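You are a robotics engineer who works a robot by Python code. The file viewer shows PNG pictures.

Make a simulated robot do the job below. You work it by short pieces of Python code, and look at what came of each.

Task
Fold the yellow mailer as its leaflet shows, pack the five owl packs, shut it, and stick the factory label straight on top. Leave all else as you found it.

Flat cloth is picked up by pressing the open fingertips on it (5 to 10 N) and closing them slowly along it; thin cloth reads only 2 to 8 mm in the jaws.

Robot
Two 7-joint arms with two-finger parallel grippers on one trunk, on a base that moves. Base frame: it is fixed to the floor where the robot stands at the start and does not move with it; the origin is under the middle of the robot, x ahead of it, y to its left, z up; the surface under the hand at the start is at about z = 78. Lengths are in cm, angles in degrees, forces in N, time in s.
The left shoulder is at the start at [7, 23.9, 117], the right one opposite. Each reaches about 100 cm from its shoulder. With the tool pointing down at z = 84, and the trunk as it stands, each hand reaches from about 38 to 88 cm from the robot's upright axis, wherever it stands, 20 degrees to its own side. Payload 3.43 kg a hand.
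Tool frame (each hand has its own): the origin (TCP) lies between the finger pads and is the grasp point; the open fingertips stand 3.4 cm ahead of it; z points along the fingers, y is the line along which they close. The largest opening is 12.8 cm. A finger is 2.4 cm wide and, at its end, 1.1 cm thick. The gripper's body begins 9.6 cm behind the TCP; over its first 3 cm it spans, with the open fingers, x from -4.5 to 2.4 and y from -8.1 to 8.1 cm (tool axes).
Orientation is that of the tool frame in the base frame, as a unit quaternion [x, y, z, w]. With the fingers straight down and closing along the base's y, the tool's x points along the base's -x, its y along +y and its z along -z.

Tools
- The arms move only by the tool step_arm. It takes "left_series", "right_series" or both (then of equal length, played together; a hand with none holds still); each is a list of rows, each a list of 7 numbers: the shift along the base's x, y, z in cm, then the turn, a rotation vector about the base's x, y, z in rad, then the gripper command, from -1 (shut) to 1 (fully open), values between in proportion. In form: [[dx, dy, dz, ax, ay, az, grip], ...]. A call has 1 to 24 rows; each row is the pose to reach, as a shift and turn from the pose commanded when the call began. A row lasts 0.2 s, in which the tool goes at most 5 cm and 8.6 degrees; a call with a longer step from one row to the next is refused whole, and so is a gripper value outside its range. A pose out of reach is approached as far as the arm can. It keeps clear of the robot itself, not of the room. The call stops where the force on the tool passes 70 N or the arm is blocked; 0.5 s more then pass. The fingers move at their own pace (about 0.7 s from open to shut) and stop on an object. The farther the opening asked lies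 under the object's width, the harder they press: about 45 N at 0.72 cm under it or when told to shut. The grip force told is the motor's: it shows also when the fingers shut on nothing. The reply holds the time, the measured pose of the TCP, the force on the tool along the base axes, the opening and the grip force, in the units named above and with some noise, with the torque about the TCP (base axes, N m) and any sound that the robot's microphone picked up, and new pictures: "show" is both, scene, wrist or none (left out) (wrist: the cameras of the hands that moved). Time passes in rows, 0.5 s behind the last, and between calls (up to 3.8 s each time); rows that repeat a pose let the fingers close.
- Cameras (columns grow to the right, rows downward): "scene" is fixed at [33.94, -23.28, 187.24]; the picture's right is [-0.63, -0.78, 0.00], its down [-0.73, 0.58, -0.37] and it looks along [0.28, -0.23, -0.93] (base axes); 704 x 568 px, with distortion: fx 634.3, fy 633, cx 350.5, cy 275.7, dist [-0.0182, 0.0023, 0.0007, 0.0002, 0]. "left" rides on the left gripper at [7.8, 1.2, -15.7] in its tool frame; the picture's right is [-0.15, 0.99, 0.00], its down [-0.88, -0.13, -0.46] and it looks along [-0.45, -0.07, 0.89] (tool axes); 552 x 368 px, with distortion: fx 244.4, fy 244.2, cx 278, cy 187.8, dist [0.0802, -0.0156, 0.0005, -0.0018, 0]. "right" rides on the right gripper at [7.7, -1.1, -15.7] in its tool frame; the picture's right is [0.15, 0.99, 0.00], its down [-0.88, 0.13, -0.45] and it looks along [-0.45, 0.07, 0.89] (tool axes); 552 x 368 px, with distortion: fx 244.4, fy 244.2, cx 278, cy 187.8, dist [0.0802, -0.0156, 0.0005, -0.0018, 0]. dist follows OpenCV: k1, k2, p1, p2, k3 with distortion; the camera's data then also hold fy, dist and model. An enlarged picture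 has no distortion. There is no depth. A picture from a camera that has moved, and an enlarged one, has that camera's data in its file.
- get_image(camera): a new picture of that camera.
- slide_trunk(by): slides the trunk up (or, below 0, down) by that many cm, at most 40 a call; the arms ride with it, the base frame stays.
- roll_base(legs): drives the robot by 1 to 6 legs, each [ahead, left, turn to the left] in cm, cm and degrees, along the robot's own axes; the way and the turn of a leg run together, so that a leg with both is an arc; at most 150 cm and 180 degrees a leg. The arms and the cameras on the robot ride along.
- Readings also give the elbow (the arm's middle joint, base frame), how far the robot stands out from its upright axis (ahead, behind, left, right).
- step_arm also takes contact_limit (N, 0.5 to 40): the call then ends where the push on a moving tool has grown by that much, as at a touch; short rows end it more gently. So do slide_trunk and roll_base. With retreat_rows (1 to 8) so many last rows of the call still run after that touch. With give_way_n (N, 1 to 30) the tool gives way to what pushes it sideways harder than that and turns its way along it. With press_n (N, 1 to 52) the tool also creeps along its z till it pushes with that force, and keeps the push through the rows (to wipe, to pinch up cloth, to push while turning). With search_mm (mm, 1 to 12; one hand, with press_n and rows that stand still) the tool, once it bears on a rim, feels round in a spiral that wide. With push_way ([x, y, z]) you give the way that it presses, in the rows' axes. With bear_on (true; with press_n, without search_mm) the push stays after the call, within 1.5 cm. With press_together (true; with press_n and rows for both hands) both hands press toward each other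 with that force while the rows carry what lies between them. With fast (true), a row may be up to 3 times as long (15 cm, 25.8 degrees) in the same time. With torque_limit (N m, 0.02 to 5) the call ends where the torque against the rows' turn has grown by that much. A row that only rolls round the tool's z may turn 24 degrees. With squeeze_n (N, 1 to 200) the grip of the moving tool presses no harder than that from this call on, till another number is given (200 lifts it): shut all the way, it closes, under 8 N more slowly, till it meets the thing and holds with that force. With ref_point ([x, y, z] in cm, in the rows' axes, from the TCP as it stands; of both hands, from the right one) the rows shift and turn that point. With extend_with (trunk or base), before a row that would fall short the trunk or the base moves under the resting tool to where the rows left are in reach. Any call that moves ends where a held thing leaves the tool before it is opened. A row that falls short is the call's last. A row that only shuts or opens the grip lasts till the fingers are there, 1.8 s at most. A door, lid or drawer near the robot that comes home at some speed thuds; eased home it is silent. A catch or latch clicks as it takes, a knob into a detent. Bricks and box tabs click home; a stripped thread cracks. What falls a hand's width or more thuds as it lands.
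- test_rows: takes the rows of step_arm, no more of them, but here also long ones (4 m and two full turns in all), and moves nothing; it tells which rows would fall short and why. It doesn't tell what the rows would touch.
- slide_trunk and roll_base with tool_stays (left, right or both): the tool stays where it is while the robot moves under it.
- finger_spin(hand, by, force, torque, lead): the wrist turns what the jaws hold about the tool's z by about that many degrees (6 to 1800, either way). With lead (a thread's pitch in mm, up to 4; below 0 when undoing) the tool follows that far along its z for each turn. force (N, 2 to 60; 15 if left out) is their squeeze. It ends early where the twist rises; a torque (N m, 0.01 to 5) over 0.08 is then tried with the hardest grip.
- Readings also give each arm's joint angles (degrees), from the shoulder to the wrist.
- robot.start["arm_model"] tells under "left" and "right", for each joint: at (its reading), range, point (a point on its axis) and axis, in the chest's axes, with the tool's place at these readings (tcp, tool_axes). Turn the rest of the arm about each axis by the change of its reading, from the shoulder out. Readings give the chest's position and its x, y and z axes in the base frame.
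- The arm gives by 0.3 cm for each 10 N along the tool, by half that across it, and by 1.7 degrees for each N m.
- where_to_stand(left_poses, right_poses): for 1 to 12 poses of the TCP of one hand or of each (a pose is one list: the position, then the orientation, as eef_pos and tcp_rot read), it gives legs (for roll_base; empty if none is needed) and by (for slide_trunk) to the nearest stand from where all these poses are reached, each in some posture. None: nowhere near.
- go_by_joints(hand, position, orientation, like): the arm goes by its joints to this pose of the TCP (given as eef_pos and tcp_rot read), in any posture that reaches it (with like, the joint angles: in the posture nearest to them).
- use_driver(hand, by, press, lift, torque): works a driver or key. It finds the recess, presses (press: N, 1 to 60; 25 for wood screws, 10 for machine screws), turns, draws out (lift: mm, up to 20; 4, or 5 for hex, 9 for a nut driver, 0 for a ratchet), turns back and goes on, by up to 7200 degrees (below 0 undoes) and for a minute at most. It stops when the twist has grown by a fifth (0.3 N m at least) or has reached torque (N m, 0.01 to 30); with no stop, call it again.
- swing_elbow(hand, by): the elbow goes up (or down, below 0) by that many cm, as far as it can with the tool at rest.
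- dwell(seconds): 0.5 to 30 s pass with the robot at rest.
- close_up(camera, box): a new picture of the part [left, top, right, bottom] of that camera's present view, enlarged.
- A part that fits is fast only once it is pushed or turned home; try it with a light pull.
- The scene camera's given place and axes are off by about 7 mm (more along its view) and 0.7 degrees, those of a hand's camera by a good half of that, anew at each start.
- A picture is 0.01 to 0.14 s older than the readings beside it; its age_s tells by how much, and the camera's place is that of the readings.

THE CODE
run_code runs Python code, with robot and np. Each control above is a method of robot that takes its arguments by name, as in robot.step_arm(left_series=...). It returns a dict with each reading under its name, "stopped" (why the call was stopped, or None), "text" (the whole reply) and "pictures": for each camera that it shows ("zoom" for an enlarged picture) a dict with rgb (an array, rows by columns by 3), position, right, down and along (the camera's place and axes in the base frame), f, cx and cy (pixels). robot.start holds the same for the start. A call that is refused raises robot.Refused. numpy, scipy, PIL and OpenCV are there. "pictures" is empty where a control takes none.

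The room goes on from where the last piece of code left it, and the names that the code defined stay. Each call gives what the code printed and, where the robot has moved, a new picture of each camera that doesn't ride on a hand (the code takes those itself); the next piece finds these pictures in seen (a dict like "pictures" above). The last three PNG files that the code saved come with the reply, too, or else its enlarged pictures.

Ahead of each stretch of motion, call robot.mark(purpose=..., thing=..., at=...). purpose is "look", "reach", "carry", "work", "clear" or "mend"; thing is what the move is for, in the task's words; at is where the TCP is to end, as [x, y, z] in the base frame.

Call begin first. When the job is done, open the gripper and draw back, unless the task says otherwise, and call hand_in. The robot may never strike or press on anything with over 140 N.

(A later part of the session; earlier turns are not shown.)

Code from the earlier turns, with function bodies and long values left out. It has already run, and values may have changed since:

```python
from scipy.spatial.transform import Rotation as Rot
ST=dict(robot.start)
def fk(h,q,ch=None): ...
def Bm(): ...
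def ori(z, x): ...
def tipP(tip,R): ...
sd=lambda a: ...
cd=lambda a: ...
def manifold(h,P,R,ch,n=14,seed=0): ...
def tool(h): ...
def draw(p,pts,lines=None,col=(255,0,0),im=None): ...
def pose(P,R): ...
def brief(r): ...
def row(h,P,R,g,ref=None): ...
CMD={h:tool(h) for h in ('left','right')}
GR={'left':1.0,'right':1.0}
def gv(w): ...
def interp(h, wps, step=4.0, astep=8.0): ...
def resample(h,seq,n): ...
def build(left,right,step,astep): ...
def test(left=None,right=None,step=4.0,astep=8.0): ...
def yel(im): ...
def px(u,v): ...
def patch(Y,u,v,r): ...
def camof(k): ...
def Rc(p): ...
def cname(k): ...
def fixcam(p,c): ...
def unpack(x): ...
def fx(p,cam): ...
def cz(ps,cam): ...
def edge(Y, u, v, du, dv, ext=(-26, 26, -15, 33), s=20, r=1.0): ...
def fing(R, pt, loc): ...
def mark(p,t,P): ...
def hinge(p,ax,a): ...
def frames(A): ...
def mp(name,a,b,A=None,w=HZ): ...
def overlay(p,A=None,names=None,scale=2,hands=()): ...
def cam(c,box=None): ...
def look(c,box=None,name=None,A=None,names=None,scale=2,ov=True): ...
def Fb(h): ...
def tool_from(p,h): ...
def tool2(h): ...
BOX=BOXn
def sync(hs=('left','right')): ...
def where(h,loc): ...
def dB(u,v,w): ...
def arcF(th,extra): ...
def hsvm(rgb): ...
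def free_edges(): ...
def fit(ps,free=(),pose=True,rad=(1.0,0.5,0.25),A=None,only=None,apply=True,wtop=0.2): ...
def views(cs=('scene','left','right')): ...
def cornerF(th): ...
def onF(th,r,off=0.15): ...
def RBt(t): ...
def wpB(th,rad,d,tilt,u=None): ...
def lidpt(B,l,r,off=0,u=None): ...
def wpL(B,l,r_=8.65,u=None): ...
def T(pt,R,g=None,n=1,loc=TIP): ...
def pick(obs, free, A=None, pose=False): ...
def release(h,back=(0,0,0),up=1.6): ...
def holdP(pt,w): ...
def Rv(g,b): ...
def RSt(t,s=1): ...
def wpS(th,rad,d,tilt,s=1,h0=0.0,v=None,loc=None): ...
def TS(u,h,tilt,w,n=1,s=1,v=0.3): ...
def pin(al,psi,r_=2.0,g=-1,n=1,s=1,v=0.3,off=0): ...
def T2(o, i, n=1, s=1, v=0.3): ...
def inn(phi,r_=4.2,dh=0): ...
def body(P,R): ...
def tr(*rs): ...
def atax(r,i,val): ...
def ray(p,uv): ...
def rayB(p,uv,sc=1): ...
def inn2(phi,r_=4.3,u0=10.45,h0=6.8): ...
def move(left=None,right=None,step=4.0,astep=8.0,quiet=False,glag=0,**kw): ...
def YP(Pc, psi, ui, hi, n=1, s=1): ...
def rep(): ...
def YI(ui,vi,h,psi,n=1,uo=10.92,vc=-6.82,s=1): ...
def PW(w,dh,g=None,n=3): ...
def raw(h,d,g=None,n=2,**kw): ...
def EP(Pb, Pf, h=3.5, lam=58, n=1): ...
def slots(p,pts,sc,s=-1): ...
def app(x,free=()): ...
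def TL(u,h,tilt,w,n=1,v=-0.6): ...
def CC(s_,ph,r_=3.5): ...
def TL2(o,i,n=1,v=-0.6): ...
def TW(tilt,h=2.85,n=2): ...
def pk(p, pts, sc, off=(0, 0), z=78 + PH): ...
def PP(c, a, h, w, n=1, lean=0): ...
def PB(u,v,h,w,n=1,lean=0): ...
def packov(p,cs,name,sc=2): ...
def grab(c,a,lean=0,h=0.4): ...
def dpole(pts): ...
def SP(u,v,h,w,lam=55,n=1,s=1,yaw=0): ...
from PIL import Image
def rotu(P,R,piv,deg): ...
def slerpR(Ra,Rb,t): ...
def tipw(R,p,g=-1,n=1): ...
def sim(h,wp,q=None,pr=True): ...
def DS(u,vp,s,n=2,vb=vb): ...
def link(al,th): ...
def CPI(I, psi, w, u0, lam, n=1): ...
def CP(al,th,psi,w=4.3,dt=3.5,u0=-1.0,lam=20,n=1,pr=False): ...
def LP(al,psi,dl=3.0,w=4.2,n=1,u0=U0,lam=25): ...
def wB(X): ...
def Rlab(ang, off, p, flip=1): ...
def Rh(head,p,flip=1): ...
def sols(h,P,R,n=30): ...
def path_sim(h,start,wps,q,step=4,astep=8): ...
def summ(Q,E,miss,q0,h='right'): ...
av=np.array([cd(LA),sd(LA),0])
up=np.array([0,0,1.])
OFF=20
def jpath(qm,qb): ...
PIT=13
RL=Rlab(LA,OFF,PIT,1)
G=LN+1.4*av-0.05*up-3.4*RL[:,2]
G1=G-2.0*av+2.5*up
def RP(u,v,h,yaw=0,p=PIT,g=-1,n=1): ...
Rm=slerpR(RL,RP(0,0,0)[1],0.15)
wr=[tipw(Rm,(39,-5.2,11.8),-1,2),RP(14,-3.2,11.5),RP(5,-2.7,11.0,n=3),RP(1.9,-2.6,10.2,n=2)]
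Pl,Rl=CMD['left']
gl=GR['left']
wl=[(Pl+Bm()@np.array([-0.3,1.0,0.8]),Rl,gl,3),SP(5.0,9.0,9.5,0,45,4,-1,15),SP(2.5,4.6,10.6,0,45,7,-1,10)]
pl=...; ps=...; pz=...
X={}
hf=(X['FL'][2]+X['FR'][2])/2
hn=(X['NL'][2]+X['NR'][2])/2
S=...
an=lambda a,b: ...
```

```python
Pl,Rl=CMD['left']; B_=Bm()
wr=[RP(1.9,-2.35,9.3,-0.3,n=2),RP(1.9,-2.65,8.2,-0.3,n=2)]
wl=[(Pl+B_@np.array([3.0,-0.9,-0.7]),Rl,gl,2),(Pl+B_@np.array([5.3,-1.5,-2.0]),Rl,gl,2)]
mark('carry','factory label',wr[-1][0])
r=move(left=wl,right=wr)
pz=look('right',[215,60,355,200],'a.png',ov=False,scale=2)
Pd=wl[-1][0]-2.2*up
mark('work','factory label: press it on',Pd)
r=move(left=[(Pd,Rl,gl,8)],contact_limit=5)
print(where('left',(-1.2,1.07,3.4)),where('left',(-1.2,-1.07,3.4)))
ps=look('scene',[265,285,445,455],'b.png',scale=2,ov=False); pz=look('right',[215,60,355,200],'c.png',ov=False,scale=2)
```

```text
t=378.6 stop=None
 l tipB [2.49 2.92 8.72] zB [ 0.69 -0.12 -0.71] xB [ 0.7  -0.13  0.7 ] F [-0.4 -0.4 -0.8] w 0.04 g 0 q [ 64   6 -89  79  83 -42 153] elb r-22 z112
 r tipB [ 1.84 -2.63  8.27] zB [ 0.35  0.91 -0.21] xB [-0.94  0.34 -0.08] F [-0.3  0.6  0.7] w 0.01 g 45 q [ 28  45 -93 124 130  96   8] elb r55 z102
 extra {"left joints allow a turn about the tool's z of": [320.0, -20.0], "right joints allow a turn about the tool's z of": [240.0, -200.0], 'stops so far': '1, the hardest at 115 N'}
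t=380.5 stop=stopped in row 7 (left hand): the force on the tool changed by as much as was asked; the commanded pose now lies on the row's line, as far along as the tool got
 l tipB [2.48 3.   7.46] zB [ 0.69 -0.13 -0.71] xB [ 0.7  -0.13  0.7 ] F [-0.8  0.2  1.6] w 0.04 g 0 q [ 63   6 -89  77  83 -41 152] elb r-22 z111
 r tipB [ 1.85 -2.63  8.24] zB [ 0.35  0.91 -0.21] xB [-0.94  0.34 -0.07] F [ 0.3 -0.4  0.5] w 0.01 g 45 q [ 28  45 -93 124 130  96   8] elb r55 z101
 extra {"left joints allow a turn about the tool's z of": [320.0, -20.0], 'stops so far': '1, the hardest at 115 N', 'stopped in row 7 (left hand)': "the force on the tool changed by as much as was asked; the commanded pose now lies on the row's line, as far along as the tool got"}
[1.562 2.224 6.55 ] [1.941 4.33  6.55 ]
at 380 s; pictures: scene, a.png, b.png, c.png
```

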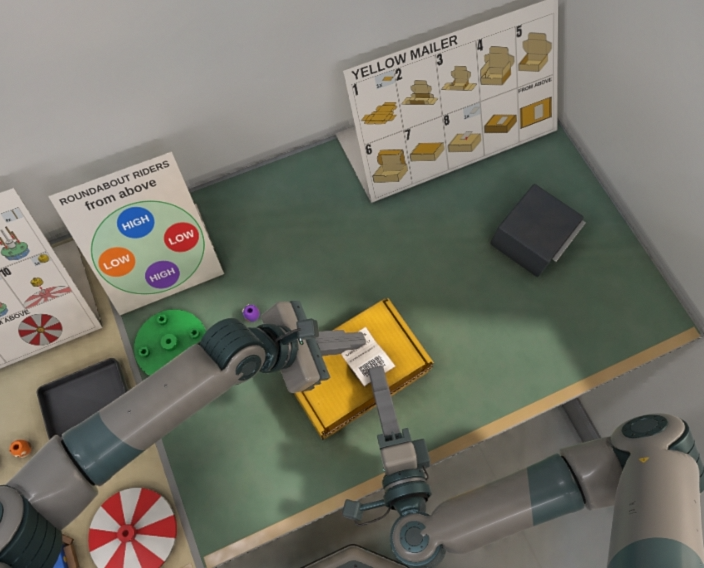

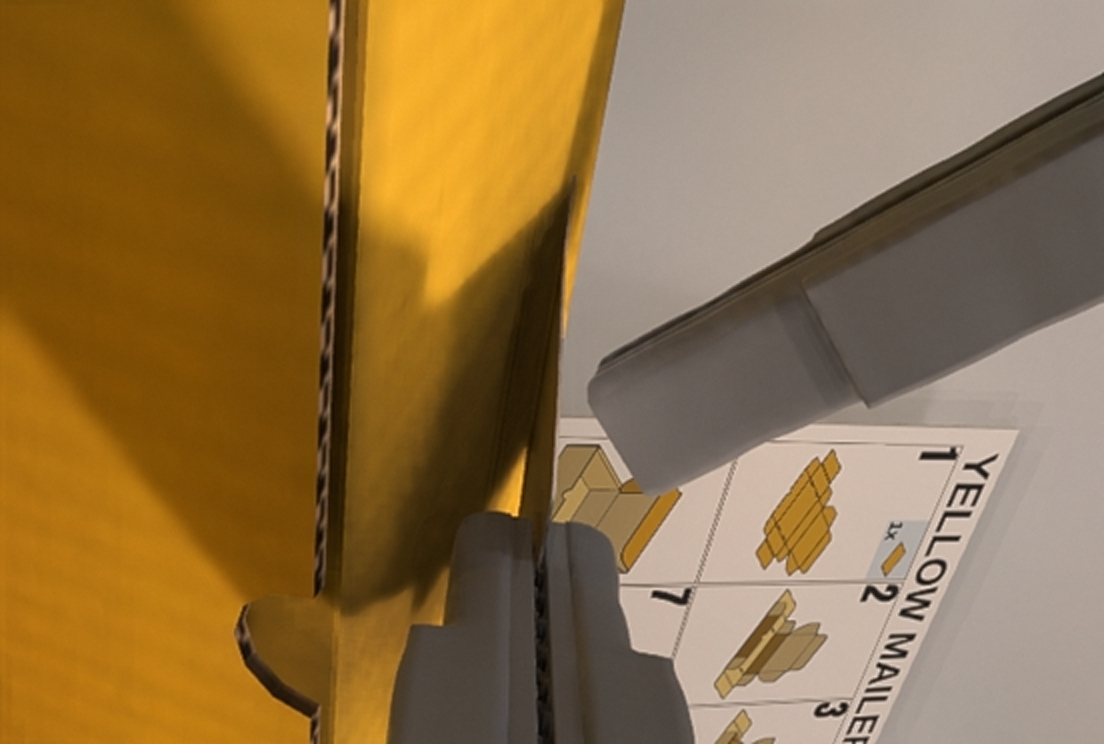

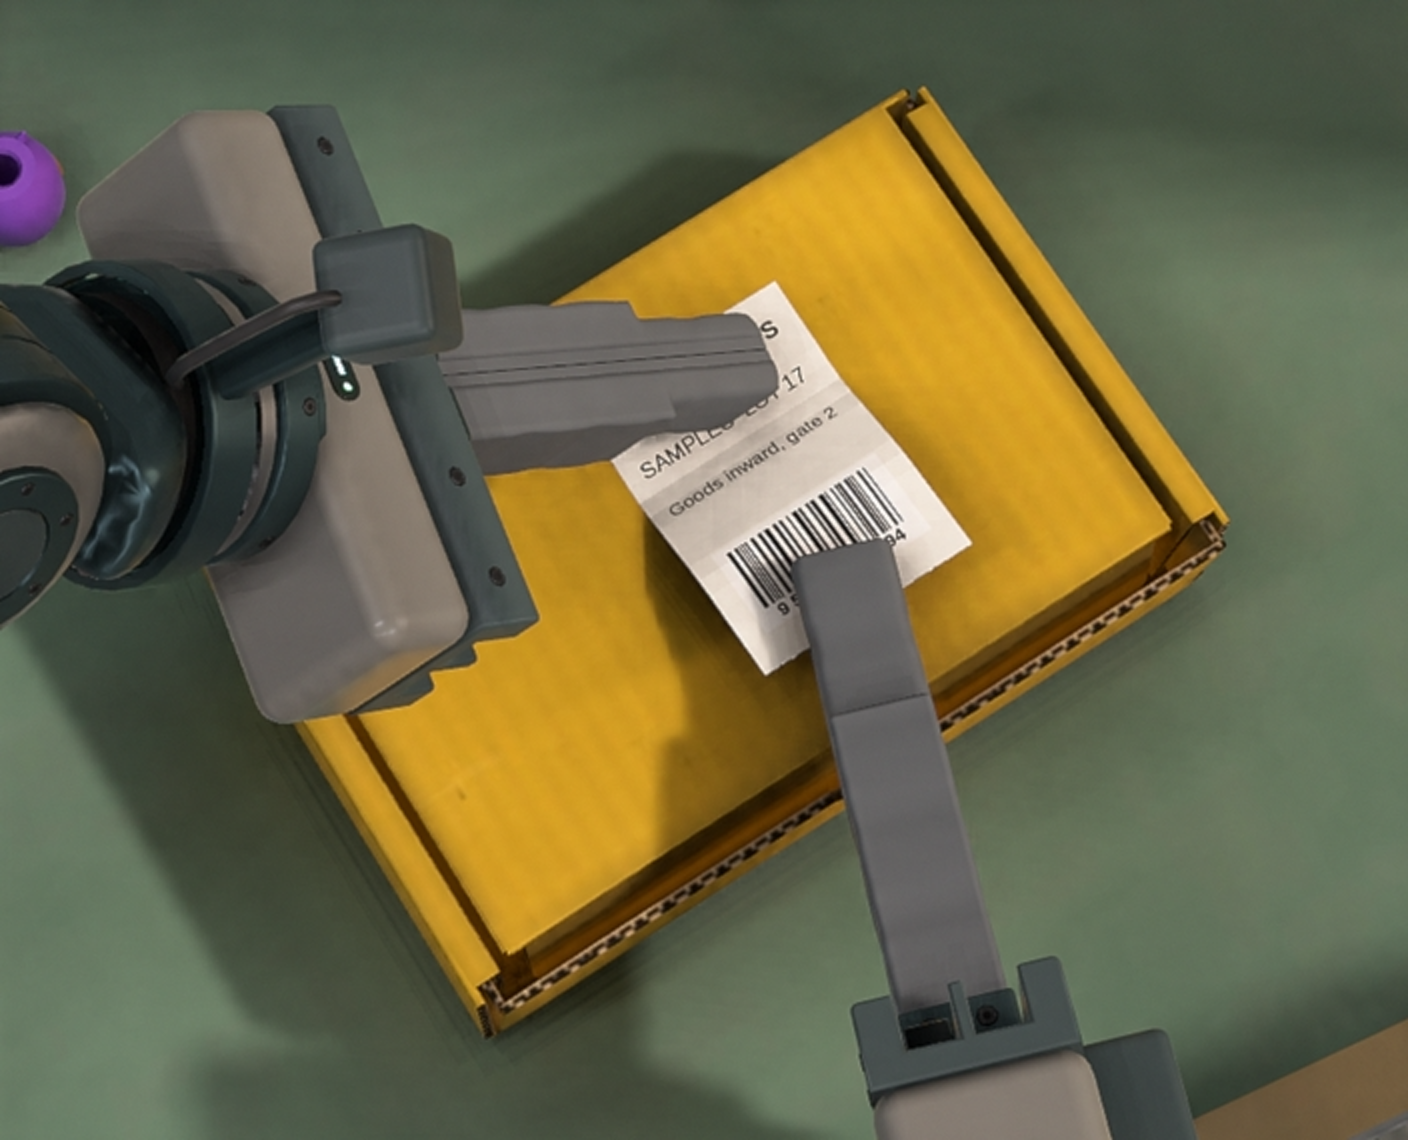

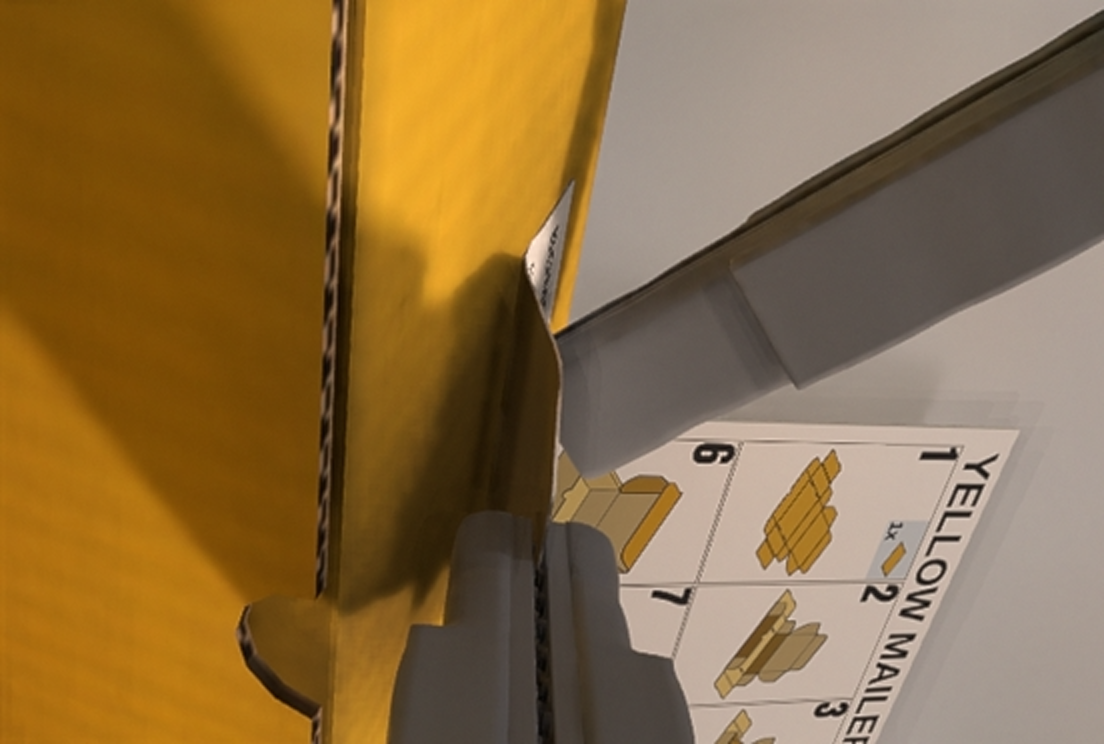

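```python
sync(); GR['right']=-1; GR['left']=gl
Pl,Rl_=CMD['left']; Pr,Rr=CMD['right']
wl=[(Pl-0.3*up,Rl_,gl,2),(Pl-0.3*up,Rl_,gl,6)]
a1=Pr+0.3*up
wr=[(a1,Rr,gv(1.0),1),(a1,Rr,gv(1.0),2),(a1-B_@np.array([0.4,2.8,0]),Rr,gv(1.0),3),(a1-B_@np.array([0.5,6.5,-1.5]),Rr,gv(1.0),2)]
mark('clear','factory label',wr[-1][0])
r=move(left=wl,right=wr)
ps=look('scene',[265,285,445,455],'b.png',scale=2,ov=False); pz=look('right',[195,40,355,200],'c.png',ov=False,scale=2); pl=look('left',[200,60,400,200],'a.png',ov=False,scale=2)
```

```text
t=382.6 stop=None
 l tipB [2.47 2.99 7.45] zB [ 0.69 -0.12 -0.71] xB [ 0.7  -0.13  0.7 ] F [0.6 0.8 4. ] w 0.04 g 0 q [ 63   6 -89  77  83 -41 151] elb r-22 z110
 r tipB [ 1.32 -9.21  9.98] zB [ 0.34  0.91 -0.22] xB [-0.94  0.33 -0.08] F [-0.  -0.7  0.9] w 1.03 g 0 q [ 22  47 -94 131 123 101   5] elb r56 z101
 extra {"left joints allow a turn about the tool's z of": [320.0, -20.0], "right joints allow a turn about the tool's z of": [180.0, -180.0], 'stops so far': '1, the hardest at 115 N'}
at 383 s; pictures: scene, b.png, c.png, a.png
```

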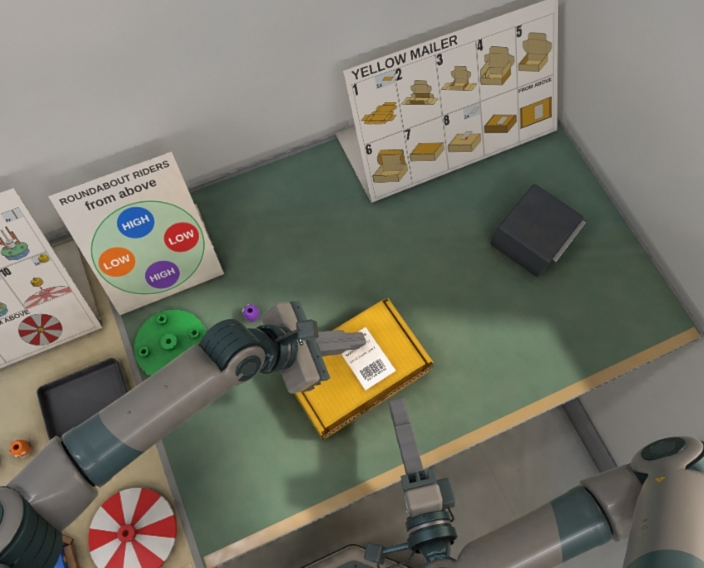

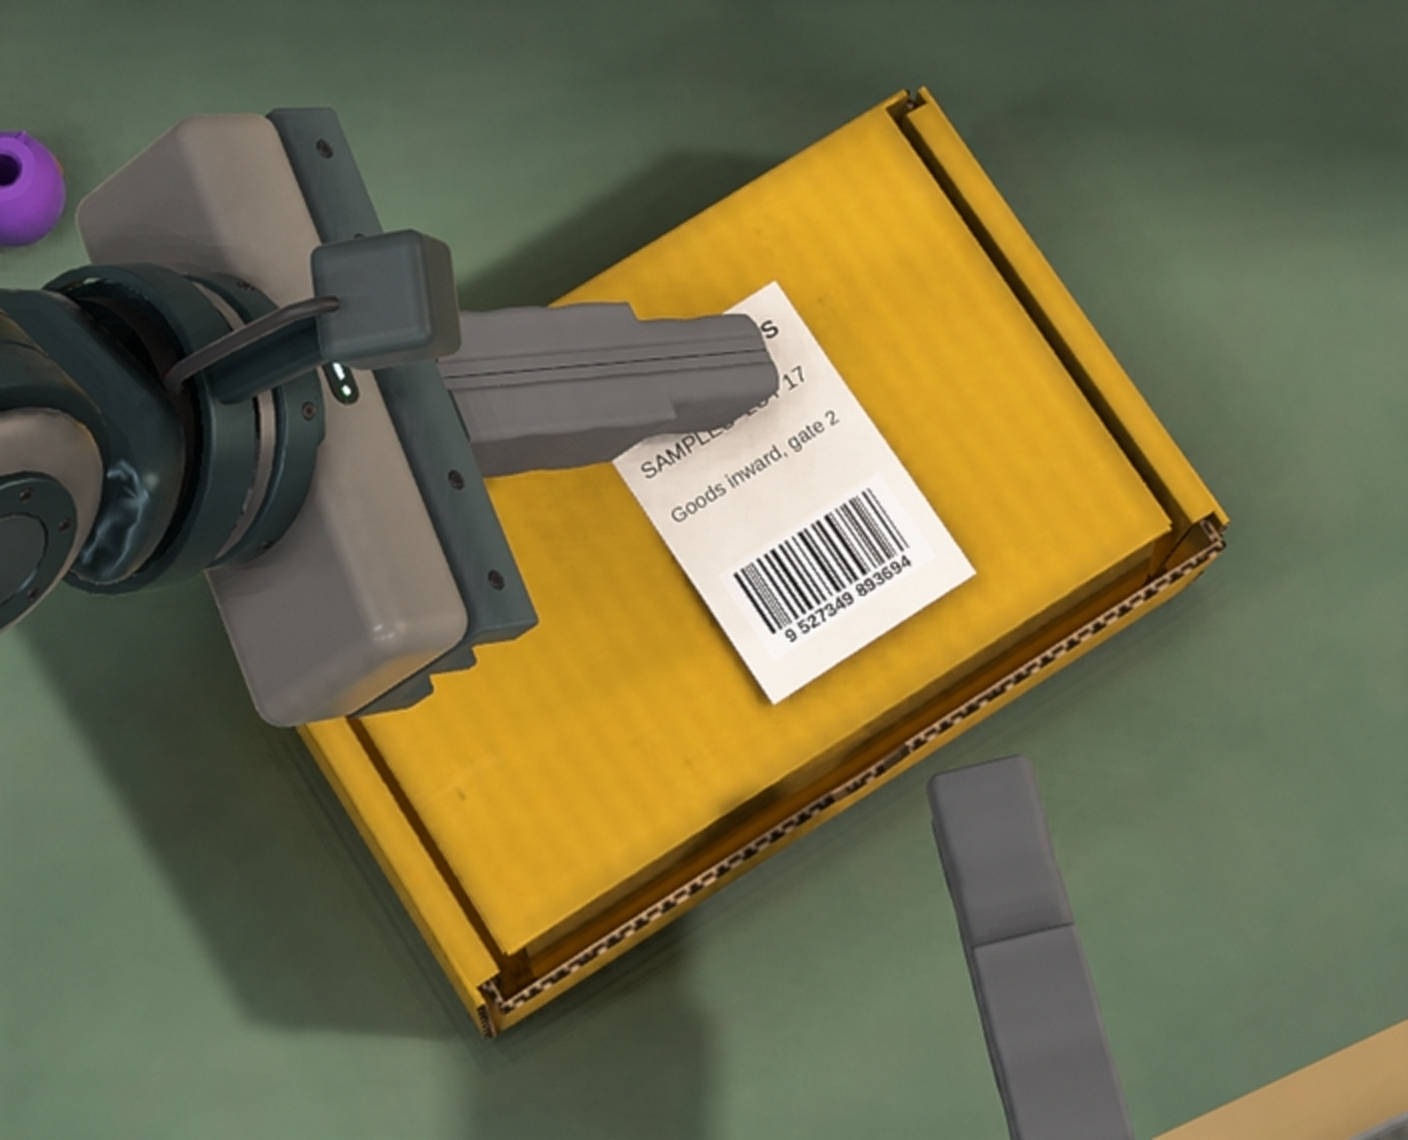

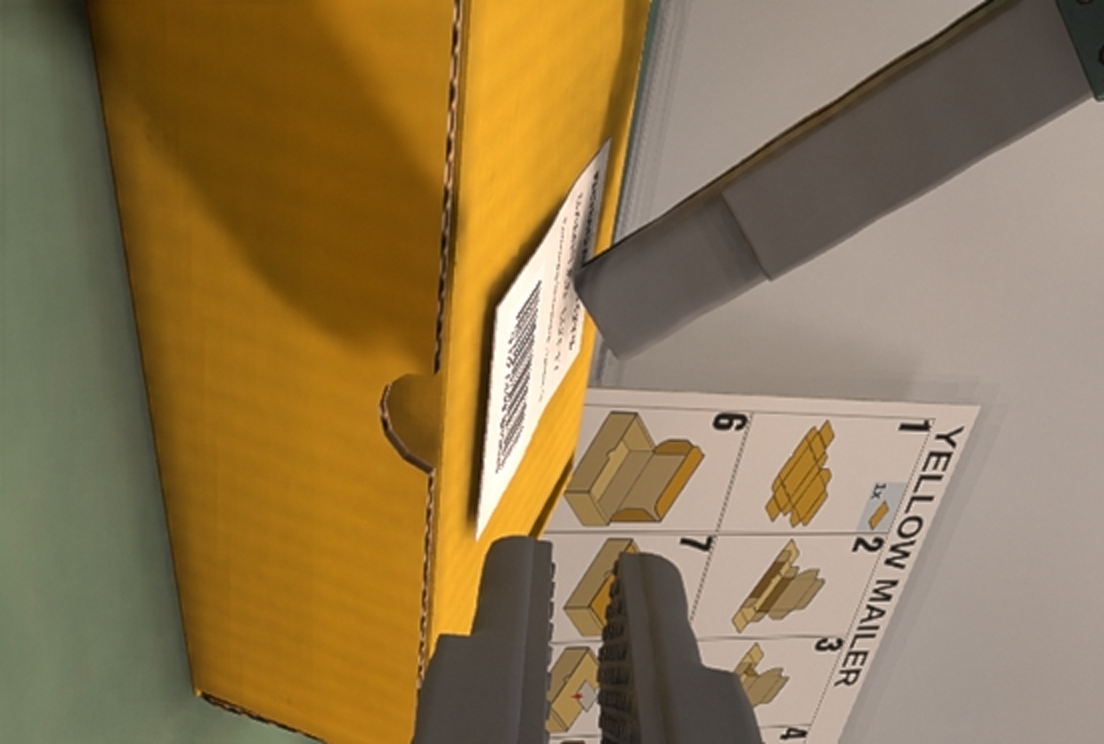

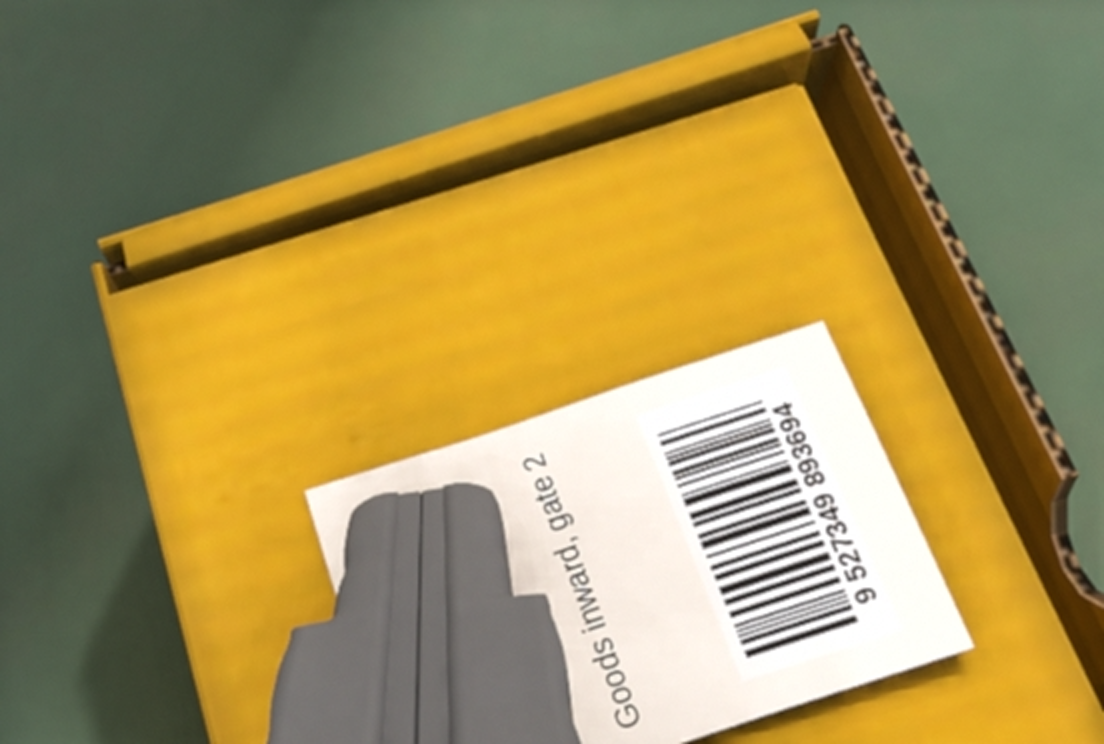

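```python
Rp=Rot.from_rotvec(B_[:,0]*np.radians(1.9)).as_matrix()@Rl_
EDG=(-1.2,0,3.4)
def LPs(v,dh,n): return (fing(Rp,(1.9,v,6.55+0.033*(v-3.2)+dh),EDG),Rp,gl,n)
wl=[]; vp=3.28
for v in (1.1,-0.6,-2.3,-3.8):
    wl+=[LPs(vp,0.5,1),LPs(v,0.7,1),LPs(v,-0.75,2),LPs(v,-0.75,2)]; vp=v
sim('left',wl,pr=False).round()
q=sim('left',wl,pr=False); print(q.round(),dpole(fk('left',q)[2]))
if test(left=wl):
    mark('work','factory label: press it on',wl[-1][0])
    r=move(left=wl)
    print(where('left',(-1.2,1.07,3.4)),where('left',(-1.2,-1.07,3.4)))
    ps=look('scene',[265,285,445,455],'b.png',scale=2,ov=False); pz=look('right',[195,40,355,200],'c.png',ov=False,scale=2); pl=look('left',None,'a.png',ov=False,scale=2)
```

```text
[ 60.   6. -92.  88.  66. -40. 169.] 16.525308680234705
test(24 rows): every row is in reach
t=387.4 stop=None
 l tipB [ 2.71 -4.12  7.14] zB [ 0.7  -0.1  -0.71] xB [ 0.69 -0.15  0.71] F [-1.   2.  10.9] w 0.04 g 0 q [ 53   6 -82  90  62 -48 164] elb r-22 z105
 r tipB [ 1.34 -9.07 10.06] zB [ 0.34  0.91 -0.21] xB [-0.94  0.33 -0.08] F [-0.1 -0.2  0. ] w 1.03 g 0 q [ 22  47 -94 131 123 101   5] elb r56 z101
 extra {'left_mean force': [1.12, 0.77, 8.6], 'right_mean force': [-0.31, -0.22, 0.08], "left joints allow a turn about the tool's z of": [360.0, -30.0], 'stops so far': '1, the hardest at 115 N'}
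[ 1.737 -4.966  6.171] [ 2.118 -2.861  6.243]
at 387 s; pictures: scene, b.png, c.png, a.png
```

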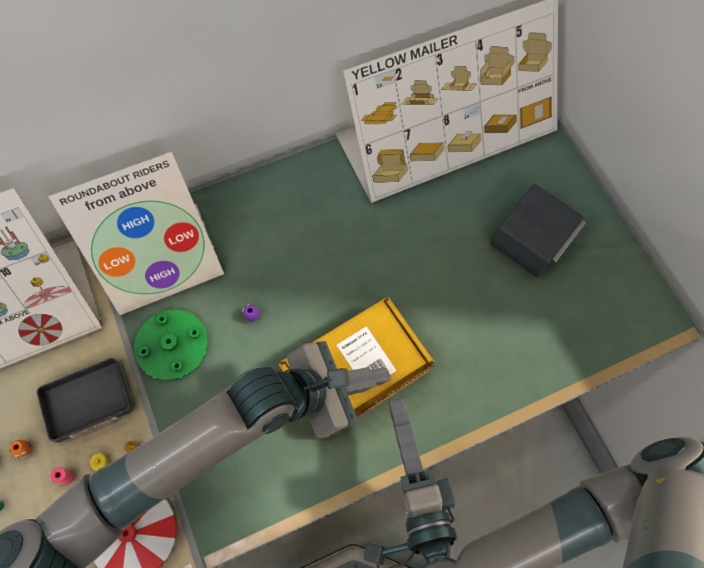

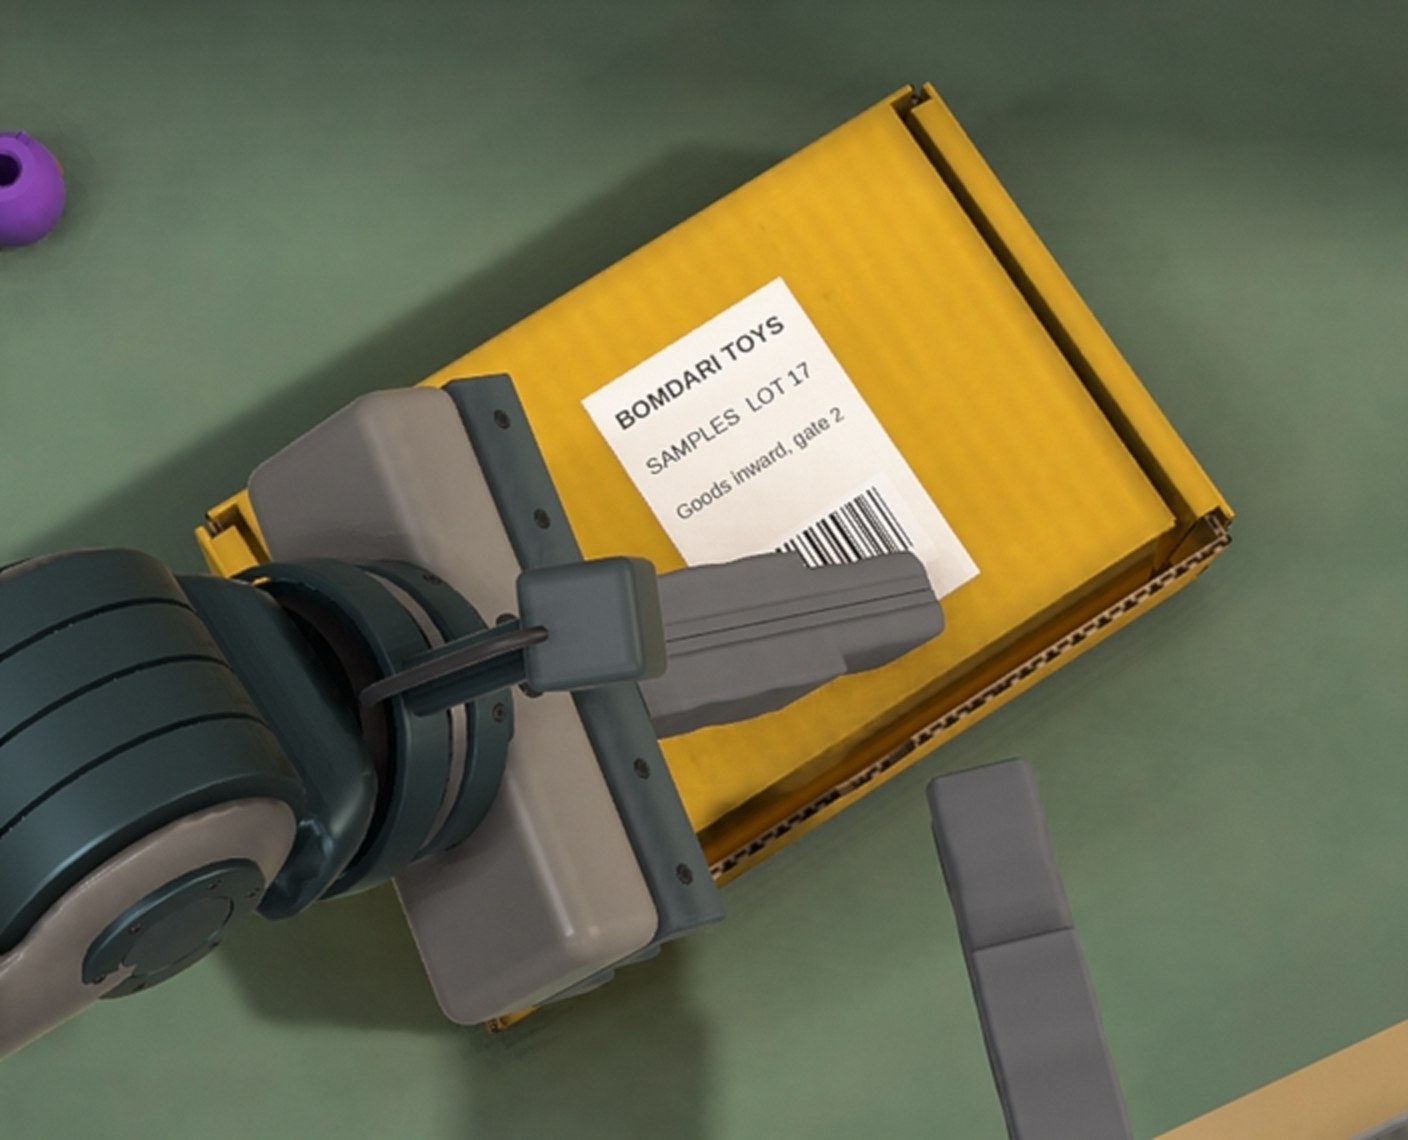

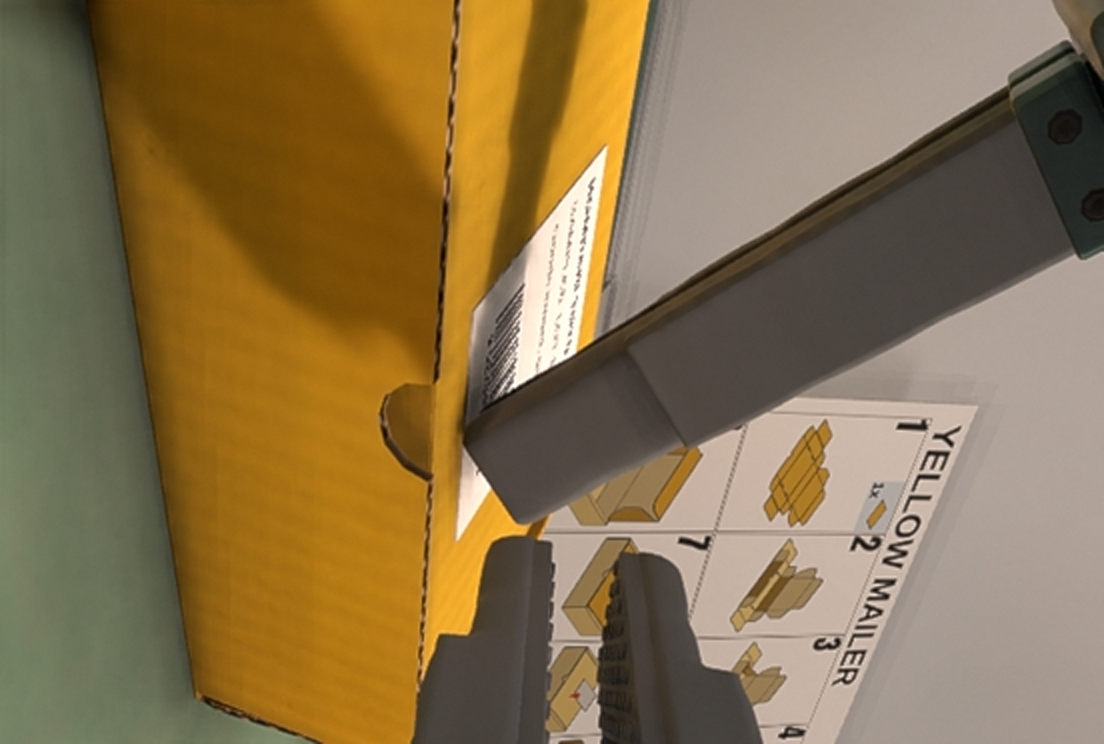

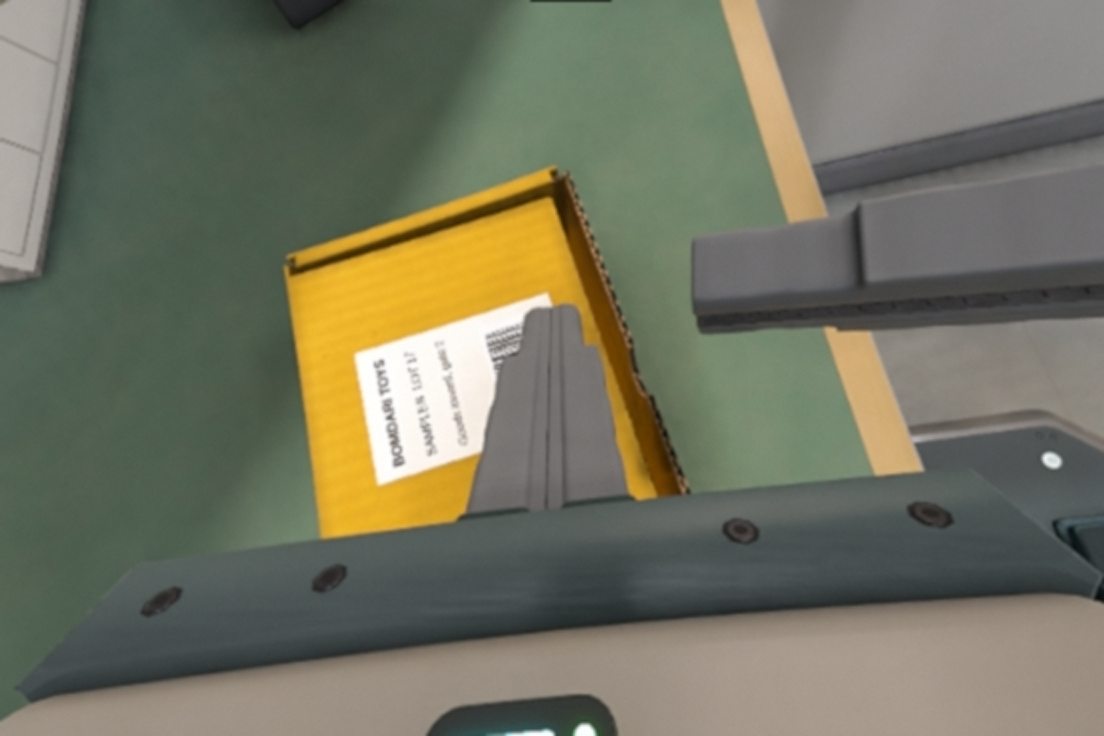

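```python
sync(('left',))
Pl,Rl_=CMD['left']
Rf=SP(0,0,0,0,40,1,-1,10)[1]
wl=[(Pl+2.0*up,Rl_,gl,2),tipw(Rf,(-5,-2.5,20),gv(8.0),4)]
sim('left',wl)
if test(left=wl):
    mark('clear','factory label',wl[-1][0])
    r=move(left=wl)
    q=np.array(ST['left_joint angles'],float); print(ST['left_elbow'],dpole(fk('left',q)[2]))
    ps=look('scene',[265,285,445,455],'b.png',scale=2,ov=False); pz=look('right',[225,75,325,175],'c.png',ov=False,scale=2); pl=look('left',None,'a.png',ov=False,scale=2)
```

```text
[ 54.   6. -82.  90.  63. -49. 164.] [ 53.6   9.1 105.4] 14.5 
[ 55.   6. -82.  91.  63. -50. 165.] [ 53.9   9.1 105.8] 14.7 
[ 57.   8. -81.  95.  65. -53. 168.] [ 55.3  10.5 107.4] 14.5 
[ 60.  11. -79.  99.  67. -56. 170.] [ 56.5  11.8 109.2] 15.0 
[ 62.  13. -78. 102.  69. -59. 172.] [ 57.7  13.  111. ] 16.0 
[ 62.  14. -74. 105.  71. -65. 172.] [ 58.   14.  111.5] 16.1 
test(6 rows): every row is in reach
t=389.2 stop=None
 l tipB [-5.12 -2.63 19.32] zB [ 0.63 -0.1  -0.77] xB [ 0.76 -0.13  0.64] F [-0.2 -0.5 -0.3] w 7.95 g 0 q [ 61  14 -73 106  69 -66 173] elb r-28 z111
 r tipB [ 1.3  -9.16 10.12] zB [ 0.34  0.91 -0.21] xB [-0.94  0.33 -0.08] F [0.6 1.6 1.1] w 1.03 g 0 q [ 22  47 -94 131 123 101   5] elb r56 z101
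 extra {"left joints allow a turn about the tool's z of": [360.0, 0.0], 'stops so far': '1, the hardest at 115 N'}
[57.79, 14.18, 110.89] 15.322936500435985
at 389 s; pictures: scene, b.png, c.png, a.png
```

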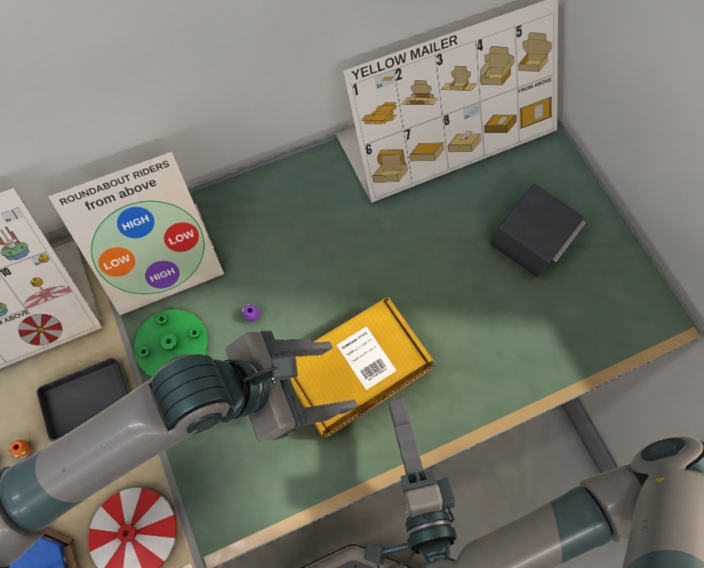

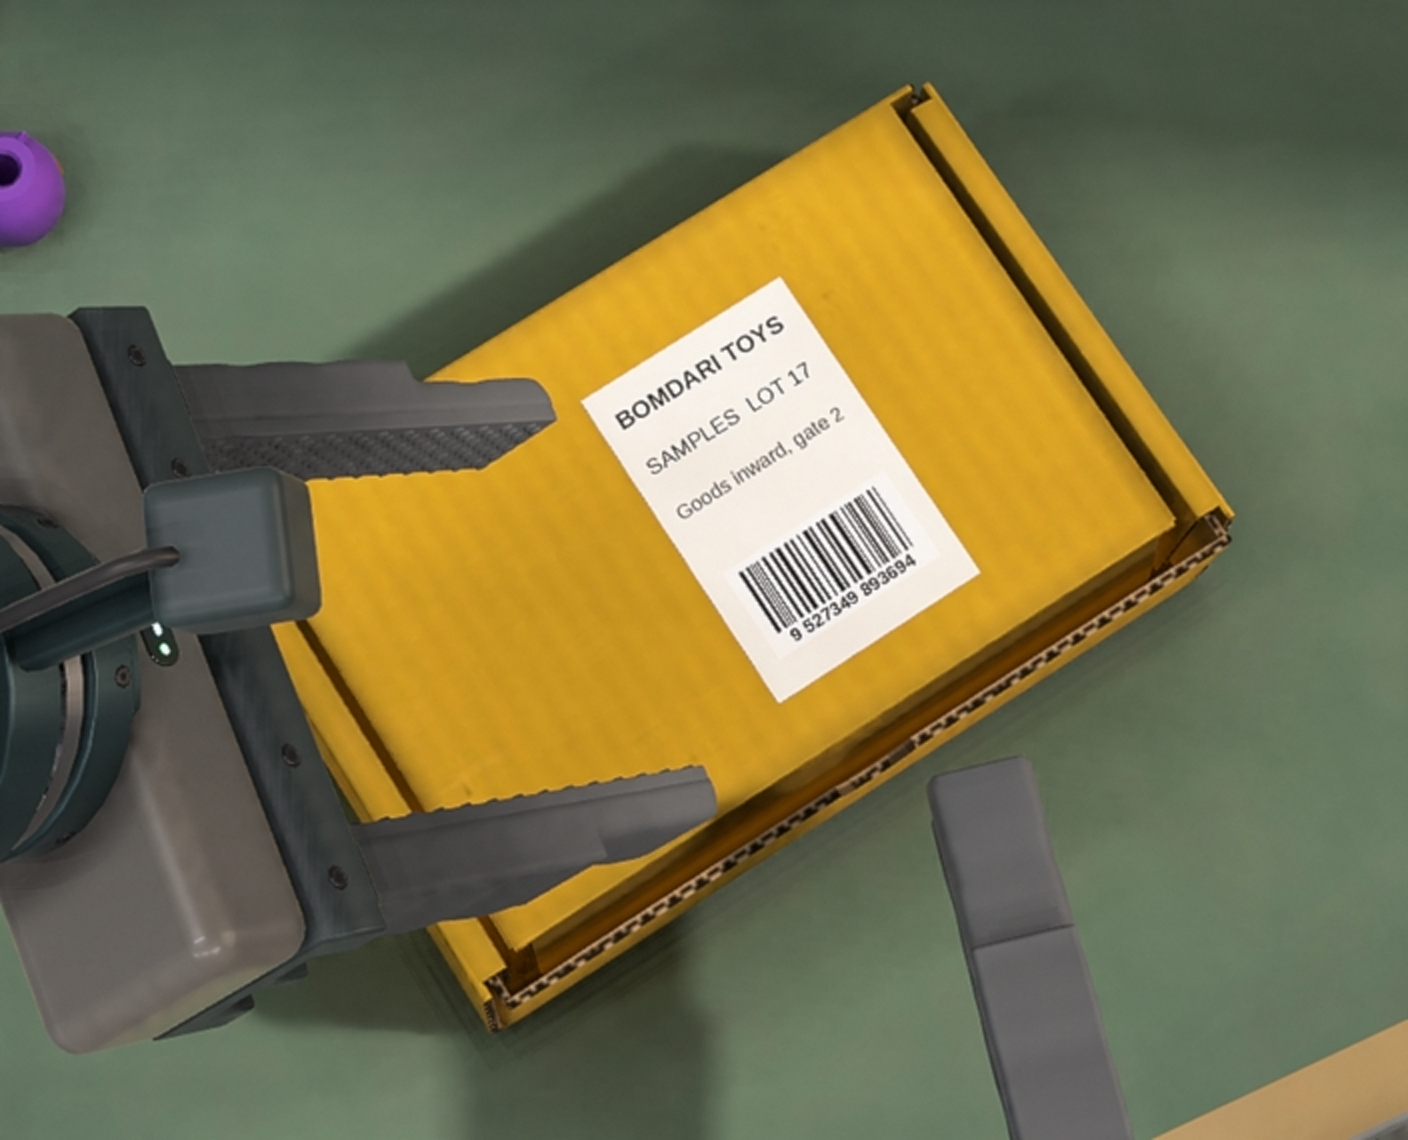

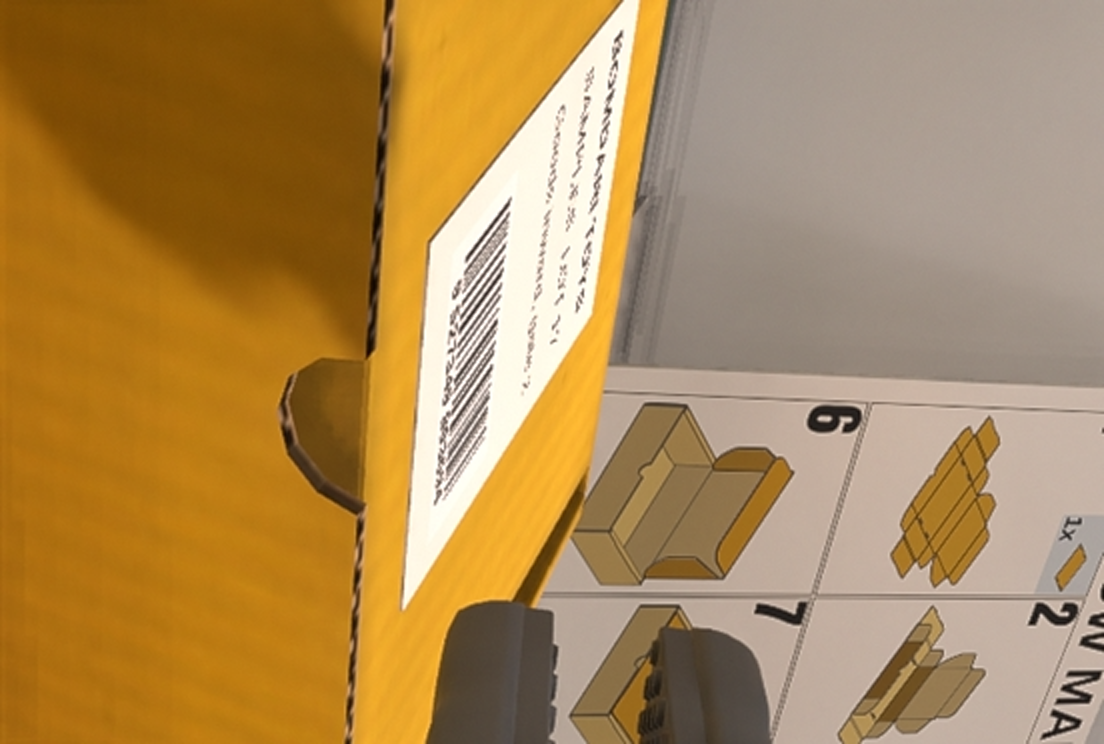

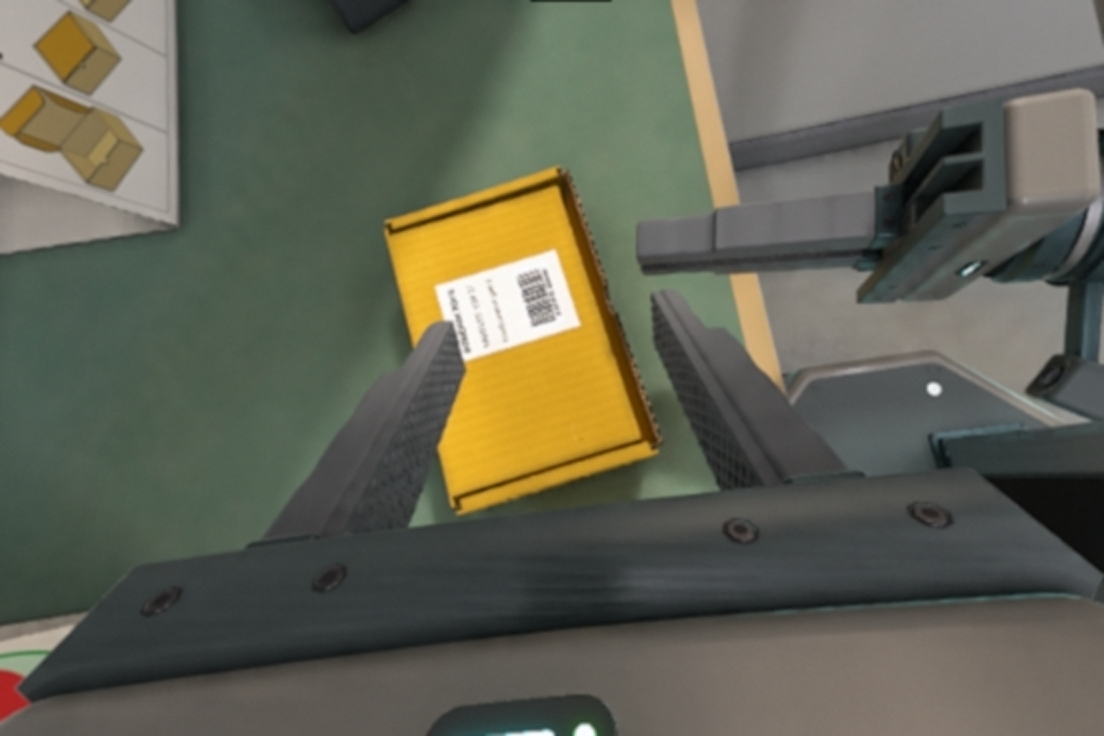

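```python
Pr,Rr=CMD['right']
wr=[(Pr+B_@np.array([9,-2.5,9]),Rr,gv(8.0),4)]
sim('right',wr)
if test(right=wr):
    mark('clear','yellow mailer',wr[-1][0])
    r=move(right=wr)
ps=look('scene',[265,285,445,455],'b.png',scale=2,ov=False)
S={k:atax(rayB(ps,uv,2),2,h_) for k,uv,h_ in [('FL',(582,402),6.5),('FR',(780,277),6.5),('NL',(781,703),6.15),('NR',(980,572),6.15),('lFL',(514,950),6.1),('lFR',(1175,523),6.1),('lBR',(891,104),6.55)]}
print(S); print('far',an('FL','FR'),'near',an('NL','NR'),'sides',an('NL','FL')-90,an('NR','FR')-90,'lid front',an('lFL','lFR'),'lid side',an('lFR','lBR')-90)
s0=np.asarray(robot.start['pictures']['scene']['rgb']).astype(np.uint8); s1=np.asarray(robot.get_image(camera='scene')['pictures']['scene']['rgb']).astype(np.uint8)
Image.fromarray(np.hstack([s0,s1])).resize((2112,852)).save('cmp.png')
look('left',None,'a.png',ov=False)
```

```text
[ 23.  52. -94. 135. 124. 100.   6.] [  9.2 -62.7 103.6] 58.4 
[ 23.  56. -94. 138. 124.  99.   6.] [  7.9 -64.6 106.2] 60.6 
[ 24.  61. -93. 142. 125.  98.   7.] [  6.5 -66.4 109. ] 62.7 
[ 19.  66. -87. 144. 126.  93.   8.] [  3.5 -67.6 111.5] 64.6 MISS 0.4
test(4 rows): right hand would fall short: row 4 (row 4: joint 4 at its end (1 is at the shoulder); short by 1.8 cm and 0.0 degrees; the last pose is in reach with the trunk moved by 5.0 cm; with extend_with the robot looks for a place from which the rows are in reach)
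{'FL': array([-0.97,  4.43,  6.5 ]), 'FR': array([4.99, 4.51, 6.5 ]), 'NL': array([-0.84, -4.53,  6.15]), 'NR': array([ 5.08, -4.44,  6.15]), 'lFL': array([-9.46, -6.08,  6.1 ]), 'lFR': array([ 9.87, -6.  ,  6.1 ]), 'lBR': array([9.92, 6.87, 6.55])}
far 0.77 near 0.87 sides 0.8299999999999983 0.5799999999999983 lid front 0.24 lid side -0.21999999999999886
at 389 s; pictures: scene, b.png, a.png
```

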